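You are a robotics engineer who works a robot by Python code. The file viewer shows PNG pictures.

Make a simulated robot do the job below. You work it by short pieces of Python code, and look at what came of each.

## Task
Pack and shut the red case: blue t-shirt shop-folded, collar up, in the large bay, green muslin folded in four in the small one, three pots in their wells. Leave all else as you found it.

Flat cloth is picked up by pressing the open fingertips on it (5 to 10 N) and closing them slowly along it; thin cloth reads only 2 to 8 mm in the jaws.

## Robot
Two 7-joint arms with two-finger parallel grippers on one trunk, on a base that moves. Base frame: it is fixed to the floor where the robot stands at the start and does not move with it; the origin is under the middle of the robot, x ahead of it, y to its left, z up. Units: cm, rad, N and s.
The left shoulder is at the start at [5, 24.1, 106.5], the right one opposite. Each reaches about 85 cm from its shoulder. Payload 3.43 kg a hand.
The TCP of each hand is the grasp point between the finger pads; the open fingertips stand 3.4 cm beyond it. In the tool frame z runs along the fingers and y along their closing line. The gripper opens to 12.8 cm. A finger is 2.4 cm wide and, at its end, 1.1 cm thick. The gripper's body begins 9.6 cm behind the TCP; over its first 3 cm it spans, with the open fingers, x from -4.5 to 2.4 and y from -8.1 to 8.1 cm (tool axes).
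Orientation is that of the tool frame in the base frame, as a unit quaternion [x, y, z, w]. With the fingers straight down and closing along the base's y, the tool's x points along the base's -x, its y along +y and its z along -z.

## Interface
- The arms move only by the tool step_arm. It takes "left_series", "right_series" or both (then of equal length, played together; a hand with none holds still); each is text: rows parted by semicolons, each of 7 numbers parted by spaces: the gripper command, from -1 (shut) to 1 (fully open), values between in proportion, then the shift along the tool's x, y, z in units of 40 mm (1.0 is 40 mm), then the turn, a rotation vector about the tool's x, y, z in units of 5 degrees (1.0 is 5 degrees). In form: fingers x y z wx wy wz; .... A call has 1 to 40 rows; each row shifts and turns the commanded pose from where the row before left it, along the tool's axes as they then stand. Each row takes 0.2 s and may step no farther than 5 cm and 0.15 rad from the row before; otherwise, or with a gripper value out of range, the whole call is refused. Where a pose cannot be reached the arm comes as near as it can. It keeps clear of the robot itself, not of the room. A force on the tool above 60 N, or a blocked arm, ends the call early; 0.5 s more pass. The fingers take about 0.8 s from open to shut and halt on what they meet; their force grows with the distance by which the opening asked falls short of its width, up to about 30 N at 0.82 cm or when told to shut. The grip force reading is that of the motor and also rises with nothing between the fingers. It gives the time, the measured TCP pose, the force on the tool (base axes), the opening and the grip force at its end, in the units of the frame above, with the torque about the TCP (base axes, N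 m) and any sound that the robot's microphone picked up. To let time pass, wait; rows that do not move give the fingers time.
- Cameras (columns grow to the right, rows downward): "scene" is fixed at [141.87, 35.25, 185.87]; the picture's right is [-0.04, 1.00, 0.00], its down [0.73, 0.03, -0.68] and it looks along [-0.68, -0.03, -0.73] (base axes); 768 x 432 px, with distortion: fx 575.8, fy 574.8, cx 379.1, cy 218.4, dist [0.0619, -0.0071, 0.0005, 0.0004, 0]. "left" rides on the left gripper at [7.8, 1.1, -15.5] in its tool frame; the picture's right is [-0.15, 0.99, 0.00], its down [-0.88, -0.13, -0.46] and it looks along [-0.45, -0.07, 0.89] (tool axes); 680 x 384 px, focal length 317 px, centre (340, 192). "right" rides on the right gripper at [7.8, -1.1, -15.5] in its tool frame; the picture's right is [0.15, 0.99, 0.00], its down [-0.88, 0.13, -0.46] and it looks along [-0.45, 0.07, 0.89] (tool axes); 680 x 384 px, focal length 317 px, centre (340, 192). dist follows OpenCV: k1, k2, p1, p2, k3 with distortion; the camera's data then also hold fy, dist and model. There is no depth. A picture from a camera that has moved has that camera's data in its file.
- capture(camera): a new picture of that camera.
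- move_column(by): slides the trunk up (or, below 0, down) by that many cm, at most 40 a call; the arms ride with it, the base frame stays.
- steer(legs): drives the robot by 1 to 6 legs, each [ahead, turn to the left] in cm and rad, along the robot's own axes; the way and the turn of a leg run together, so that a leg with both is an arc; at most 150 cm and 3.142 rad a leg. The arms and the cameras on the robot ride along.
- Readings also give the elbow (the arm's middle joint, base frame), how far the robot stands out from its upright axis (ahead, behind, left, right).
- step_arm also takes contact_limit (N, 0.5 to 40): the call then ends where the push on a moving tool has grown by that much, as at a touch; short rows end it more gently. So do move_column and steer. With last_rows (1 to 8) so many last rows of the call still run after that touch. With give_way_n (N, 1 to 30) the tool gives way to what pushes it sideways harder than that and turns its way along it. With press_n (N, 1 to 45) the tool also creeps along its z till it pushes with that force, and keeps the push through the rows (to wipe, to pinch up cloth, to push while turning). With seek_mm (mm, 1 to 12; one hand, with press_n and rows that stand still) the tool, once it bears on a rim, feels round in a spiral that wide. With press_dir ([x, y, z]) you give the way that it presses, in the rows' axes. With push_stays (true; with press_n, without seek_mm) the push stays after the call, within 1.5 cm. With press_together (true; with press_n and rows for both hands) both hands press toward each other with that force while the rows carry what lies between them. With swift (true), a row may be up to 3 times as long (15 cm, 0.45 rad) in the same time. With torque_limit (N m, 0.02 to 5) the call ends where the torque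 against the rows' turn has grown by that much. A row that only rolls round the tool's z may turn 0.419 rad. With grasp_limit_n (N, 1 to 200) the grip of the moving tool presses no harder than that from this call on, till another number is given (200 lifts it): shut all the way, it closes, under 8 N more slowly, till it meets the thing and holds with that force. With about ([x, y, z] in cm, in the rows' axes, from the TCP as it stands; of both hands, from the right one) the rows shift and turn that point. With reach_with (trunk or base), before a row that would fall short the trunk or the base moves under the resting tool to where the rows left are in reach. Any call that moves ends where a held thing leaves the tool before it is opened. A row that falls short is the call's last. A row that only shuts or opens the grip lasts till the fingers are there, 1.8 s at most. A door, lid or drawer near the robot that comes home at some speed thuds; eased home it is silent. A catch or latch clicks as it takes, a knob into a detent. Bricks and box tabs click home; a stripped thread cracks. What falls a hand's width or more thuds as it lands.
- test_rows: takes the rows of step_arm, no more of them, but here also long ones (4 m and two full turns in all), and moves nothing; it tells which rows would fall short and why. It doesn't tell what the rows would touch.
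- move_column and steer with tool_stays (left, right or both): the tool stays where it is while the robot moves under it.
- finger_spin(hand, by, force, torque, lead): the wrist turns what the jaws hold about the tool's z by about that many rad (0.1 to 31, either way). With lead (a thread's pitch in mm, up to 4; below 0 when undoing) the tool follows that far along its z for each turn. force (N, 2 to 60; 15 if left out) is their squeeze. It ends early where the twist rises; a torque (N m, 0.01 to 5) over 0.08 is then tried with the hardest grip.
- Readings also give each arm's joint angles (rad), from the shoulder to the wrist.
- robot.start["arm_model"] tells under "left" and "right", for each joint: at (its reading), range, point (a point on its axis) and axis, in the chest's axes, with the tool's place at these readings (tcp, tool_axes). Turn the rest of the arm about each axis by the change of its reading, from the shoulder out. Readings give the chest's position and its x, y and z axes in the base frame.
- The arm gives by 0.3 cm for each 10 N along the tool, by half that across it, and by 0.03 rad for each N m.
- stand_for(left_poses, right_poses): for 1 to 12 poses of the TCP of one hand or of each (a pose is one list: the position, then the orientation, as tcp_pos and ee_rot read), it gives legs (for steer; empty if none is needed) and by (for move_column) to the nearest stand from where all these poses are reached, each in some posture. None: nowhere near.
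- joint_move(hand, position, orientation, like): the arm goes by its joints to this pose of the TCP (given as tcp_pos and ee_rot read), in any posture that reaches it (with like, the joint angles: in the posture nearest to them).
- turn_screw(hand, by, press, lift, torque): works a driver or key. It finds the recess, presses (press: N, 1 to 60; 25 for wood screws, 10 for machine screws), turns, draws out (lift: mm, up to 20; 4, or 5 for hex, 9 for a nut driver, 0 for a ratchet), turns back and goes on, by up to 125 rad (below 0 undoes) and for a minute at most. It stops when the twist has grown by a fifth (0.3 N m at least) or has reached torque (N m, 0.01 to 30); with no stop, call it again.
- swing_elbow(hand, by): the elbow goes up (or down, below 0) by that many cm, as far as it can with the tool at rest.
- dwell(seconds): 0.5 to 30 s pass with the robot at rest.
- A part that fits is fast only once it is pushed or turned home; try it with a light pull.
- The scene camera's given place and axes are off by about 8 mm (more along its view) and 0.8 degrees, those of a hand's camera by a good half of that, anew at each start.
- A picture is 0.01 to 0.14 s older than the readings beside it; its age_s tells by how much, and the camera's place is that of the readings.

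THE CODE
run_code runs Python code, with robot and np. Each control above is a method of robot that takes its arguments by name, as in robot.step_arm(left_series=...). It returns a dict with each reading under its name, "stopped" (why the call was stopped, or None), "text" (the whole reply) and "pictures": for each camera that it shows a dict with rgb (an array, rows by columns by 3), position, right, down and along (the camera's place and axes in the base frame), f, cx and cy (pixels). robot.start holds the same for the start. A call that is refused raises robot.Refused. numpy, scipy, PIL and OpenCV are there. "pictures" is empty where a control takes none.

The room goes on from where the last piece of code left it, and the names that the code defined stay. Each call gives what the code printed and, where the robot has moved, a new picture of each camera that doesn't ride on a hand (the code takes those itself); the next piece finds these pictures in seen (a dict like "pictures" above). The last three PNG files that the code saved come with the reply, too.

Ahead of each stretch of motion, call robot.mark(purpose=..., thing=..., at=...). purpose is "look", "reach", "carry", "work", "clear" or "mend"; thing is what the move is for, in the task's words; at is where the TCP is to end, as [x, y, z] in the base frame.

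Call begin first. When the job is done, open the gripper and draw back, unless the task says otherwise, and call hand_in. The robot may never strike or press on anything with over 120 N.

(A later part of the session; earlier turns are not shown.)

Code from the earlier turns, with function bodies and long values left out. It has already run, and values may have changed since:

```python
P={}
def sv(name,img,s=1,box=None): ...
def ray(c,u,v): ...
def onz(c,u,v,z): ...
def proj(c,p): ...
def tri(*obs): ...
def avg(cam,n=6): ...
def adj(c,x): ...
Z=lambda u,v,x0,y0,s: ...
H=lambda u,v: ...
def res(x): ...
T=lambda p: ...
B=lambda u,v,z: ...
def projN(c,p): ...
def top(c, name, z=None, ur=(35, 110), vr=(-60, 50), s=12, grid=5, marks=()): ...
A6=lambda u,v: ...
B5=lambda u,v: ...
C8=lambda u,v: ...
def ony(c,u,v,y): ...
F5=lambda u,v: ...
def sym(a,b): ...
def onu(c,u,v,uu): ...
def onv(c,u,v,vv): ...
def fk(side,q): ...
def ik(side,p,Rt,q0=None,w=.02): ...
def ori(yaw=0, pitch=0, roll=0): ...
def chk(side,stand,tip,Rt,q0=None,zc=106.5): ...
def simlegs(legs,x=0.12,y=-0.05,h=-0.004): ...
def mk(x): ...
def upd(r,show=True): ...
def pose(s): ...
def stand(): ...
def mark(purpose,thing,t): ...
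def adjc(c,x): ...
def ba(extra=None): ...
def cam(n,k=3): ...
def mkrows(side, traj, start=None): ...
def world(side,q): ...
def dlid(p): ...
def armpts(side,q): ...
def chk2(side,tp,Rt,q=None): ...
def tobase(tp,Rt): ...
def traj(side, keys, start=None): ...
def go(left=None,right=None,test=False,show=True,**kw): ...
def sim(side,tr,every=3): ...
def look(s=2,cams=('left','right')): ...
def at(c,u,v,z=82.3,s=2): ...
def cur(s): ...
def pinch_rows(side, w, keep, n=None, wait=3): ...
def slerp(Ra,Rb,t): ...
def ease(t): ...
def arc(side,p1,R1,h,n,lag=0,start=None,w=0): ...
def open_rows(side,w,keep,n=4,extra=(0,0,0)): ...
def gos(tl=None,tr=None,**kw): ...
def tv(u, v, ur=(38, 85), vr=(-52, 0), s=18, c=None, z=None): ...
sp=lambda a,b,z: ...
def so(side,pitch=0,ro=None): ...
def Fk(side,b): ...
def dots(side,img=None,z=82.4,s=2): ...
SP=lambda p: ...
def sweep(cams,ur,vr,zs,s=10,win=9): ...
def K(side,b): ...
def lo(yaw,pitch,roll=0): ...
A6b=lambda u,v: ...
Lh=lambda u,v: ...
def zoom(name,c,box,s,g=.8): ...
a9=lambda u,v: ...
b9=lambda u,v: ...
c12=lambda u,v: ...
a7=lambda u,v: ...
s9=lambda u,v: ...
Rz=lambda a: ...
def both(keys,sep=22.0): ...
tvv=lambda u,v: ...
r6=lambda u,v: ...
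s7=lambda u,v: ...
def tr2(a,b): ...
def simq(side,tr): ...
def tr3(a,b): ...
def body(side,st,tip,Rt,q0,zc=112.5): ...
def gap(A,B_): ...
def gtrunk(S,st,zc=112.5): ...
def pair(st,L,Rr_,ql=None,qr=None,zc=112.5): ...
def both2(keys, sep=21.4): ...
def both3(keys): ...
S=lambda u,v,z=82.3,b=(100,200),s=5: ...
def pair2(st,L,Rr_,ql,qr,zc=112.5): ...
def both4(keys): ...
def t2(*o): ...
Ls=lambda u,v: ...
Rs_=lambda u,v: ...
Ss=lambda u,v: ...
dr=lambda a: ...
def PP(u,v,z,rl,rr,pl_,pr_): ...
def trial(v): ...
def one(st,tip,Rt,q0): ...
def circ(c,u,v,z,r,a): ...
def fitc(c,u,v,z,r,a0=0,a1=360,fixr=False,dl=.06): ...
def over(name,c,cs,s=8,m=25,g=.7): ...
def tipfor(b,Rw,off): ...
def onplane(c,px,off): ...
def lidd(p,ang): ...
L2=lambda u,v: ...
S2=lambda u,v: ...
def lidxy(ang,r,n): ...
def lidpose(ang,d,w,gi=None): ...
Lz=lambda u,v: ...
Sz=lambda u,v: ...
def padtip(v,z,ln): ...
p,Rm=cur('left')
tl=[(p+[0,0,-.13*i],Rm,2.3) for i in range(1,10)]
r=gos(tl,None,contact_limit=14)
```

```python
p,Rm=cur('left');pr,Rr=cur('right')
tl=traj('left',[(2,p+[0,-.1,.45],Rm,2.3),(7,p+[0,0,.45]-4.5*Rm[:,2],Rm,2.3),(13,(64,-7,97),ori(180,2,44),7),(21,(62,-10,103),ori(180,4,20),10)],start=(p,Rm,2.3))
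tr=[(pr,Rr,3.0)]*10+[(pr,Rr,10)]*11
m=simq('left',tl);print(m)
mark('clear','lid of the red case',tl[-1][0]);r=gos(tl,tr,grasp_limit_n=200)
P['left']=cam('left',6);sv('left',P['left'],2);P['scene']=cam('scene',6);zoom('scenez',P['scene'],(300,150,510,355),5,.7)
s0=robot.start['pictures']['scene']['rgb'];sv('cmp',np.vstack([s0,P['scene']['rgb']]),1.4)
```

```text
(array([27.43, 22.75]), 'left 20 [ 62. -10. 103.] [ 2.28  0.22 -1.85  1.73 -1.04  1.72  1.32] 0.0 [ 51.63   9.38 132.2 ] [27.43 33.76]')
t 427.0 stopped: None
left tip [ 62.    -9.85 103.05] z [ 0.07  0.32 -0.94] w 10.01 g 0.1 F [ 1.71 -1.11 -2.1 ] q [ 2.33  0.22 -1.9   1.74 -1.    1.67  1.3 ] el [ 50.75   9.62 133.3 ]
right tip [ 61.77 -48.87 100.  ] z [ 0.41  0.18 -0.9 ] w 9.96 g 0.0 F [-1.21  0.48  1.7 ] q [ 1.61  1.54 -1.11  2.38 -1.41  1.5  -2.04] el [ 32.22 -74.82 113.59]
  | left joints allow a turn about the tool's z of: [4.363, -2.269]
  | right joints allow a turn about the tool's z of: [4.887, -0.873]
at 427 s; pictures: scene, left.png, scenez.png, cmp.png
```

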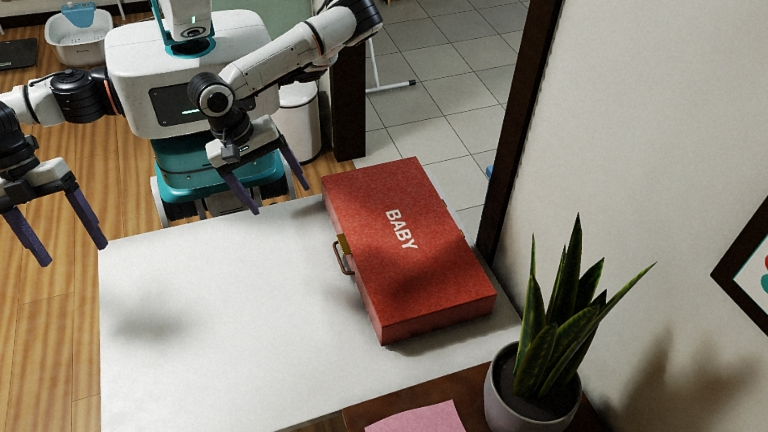

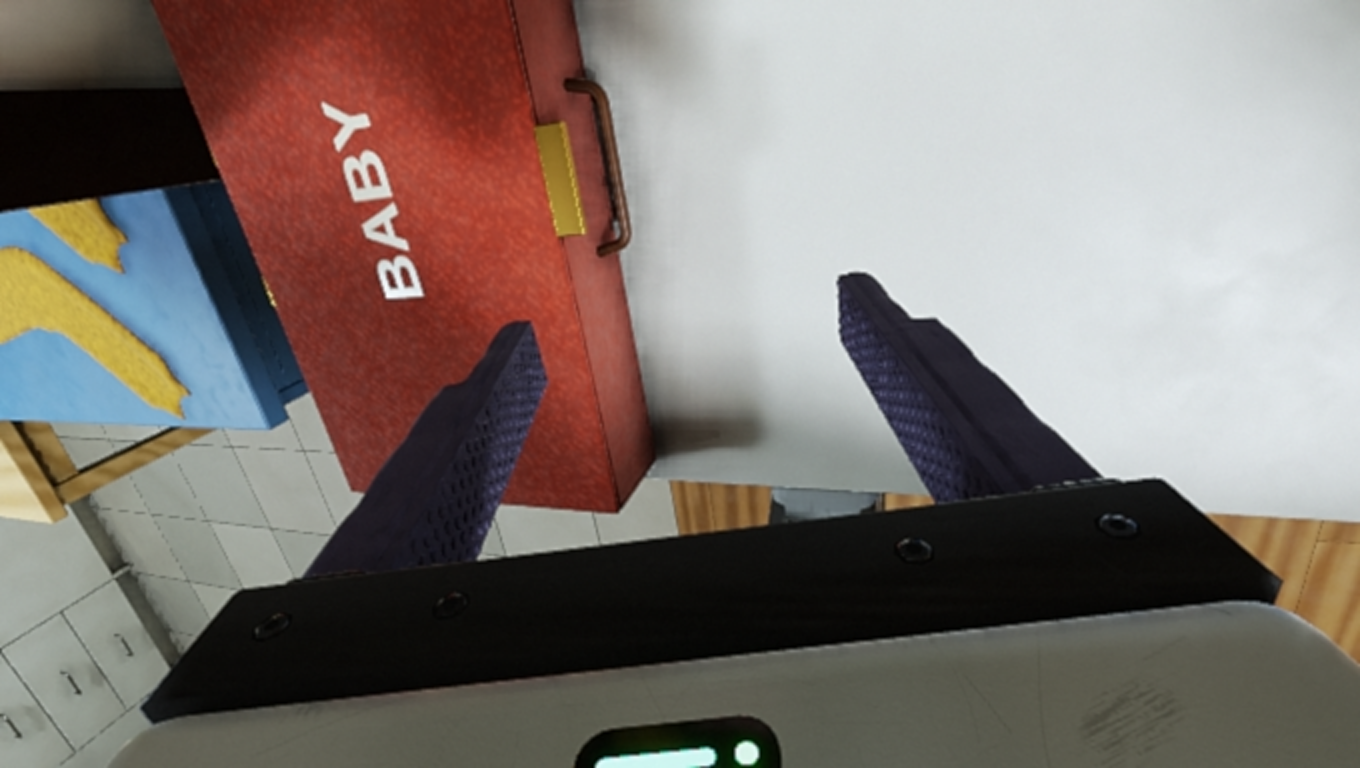

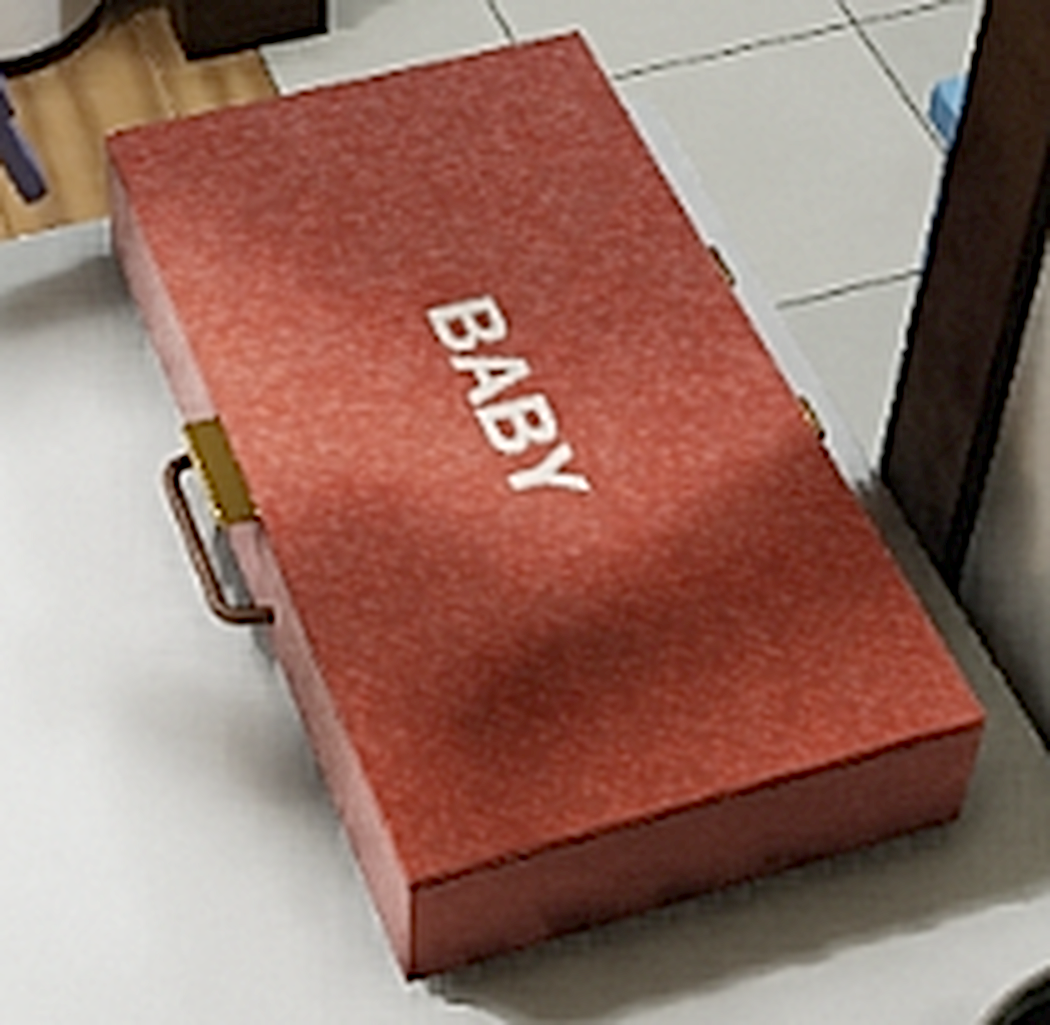

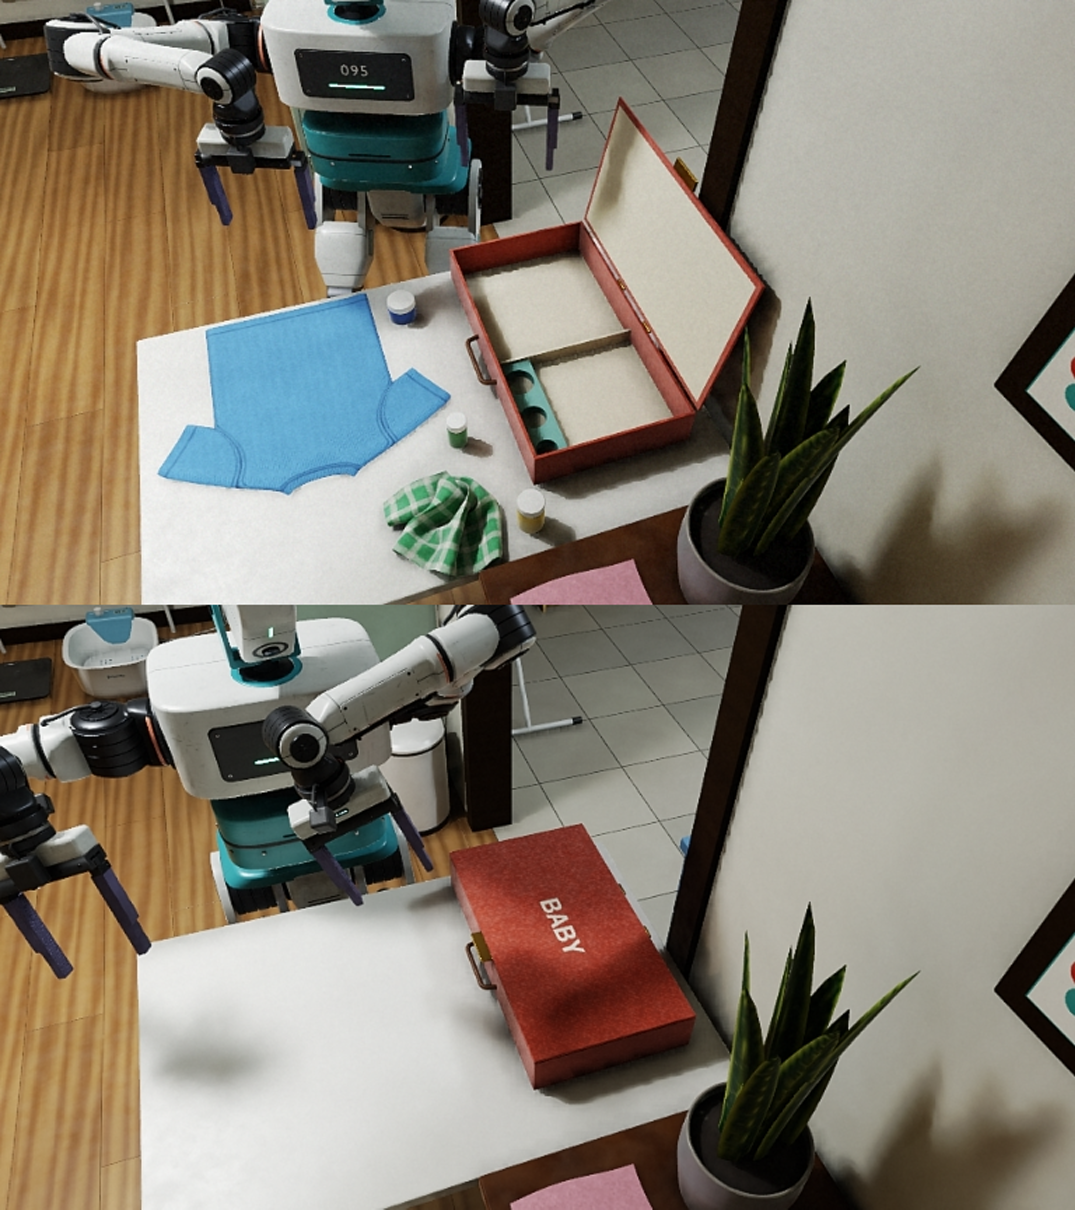

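Request:
hand_in()

```text
Handed in.
```

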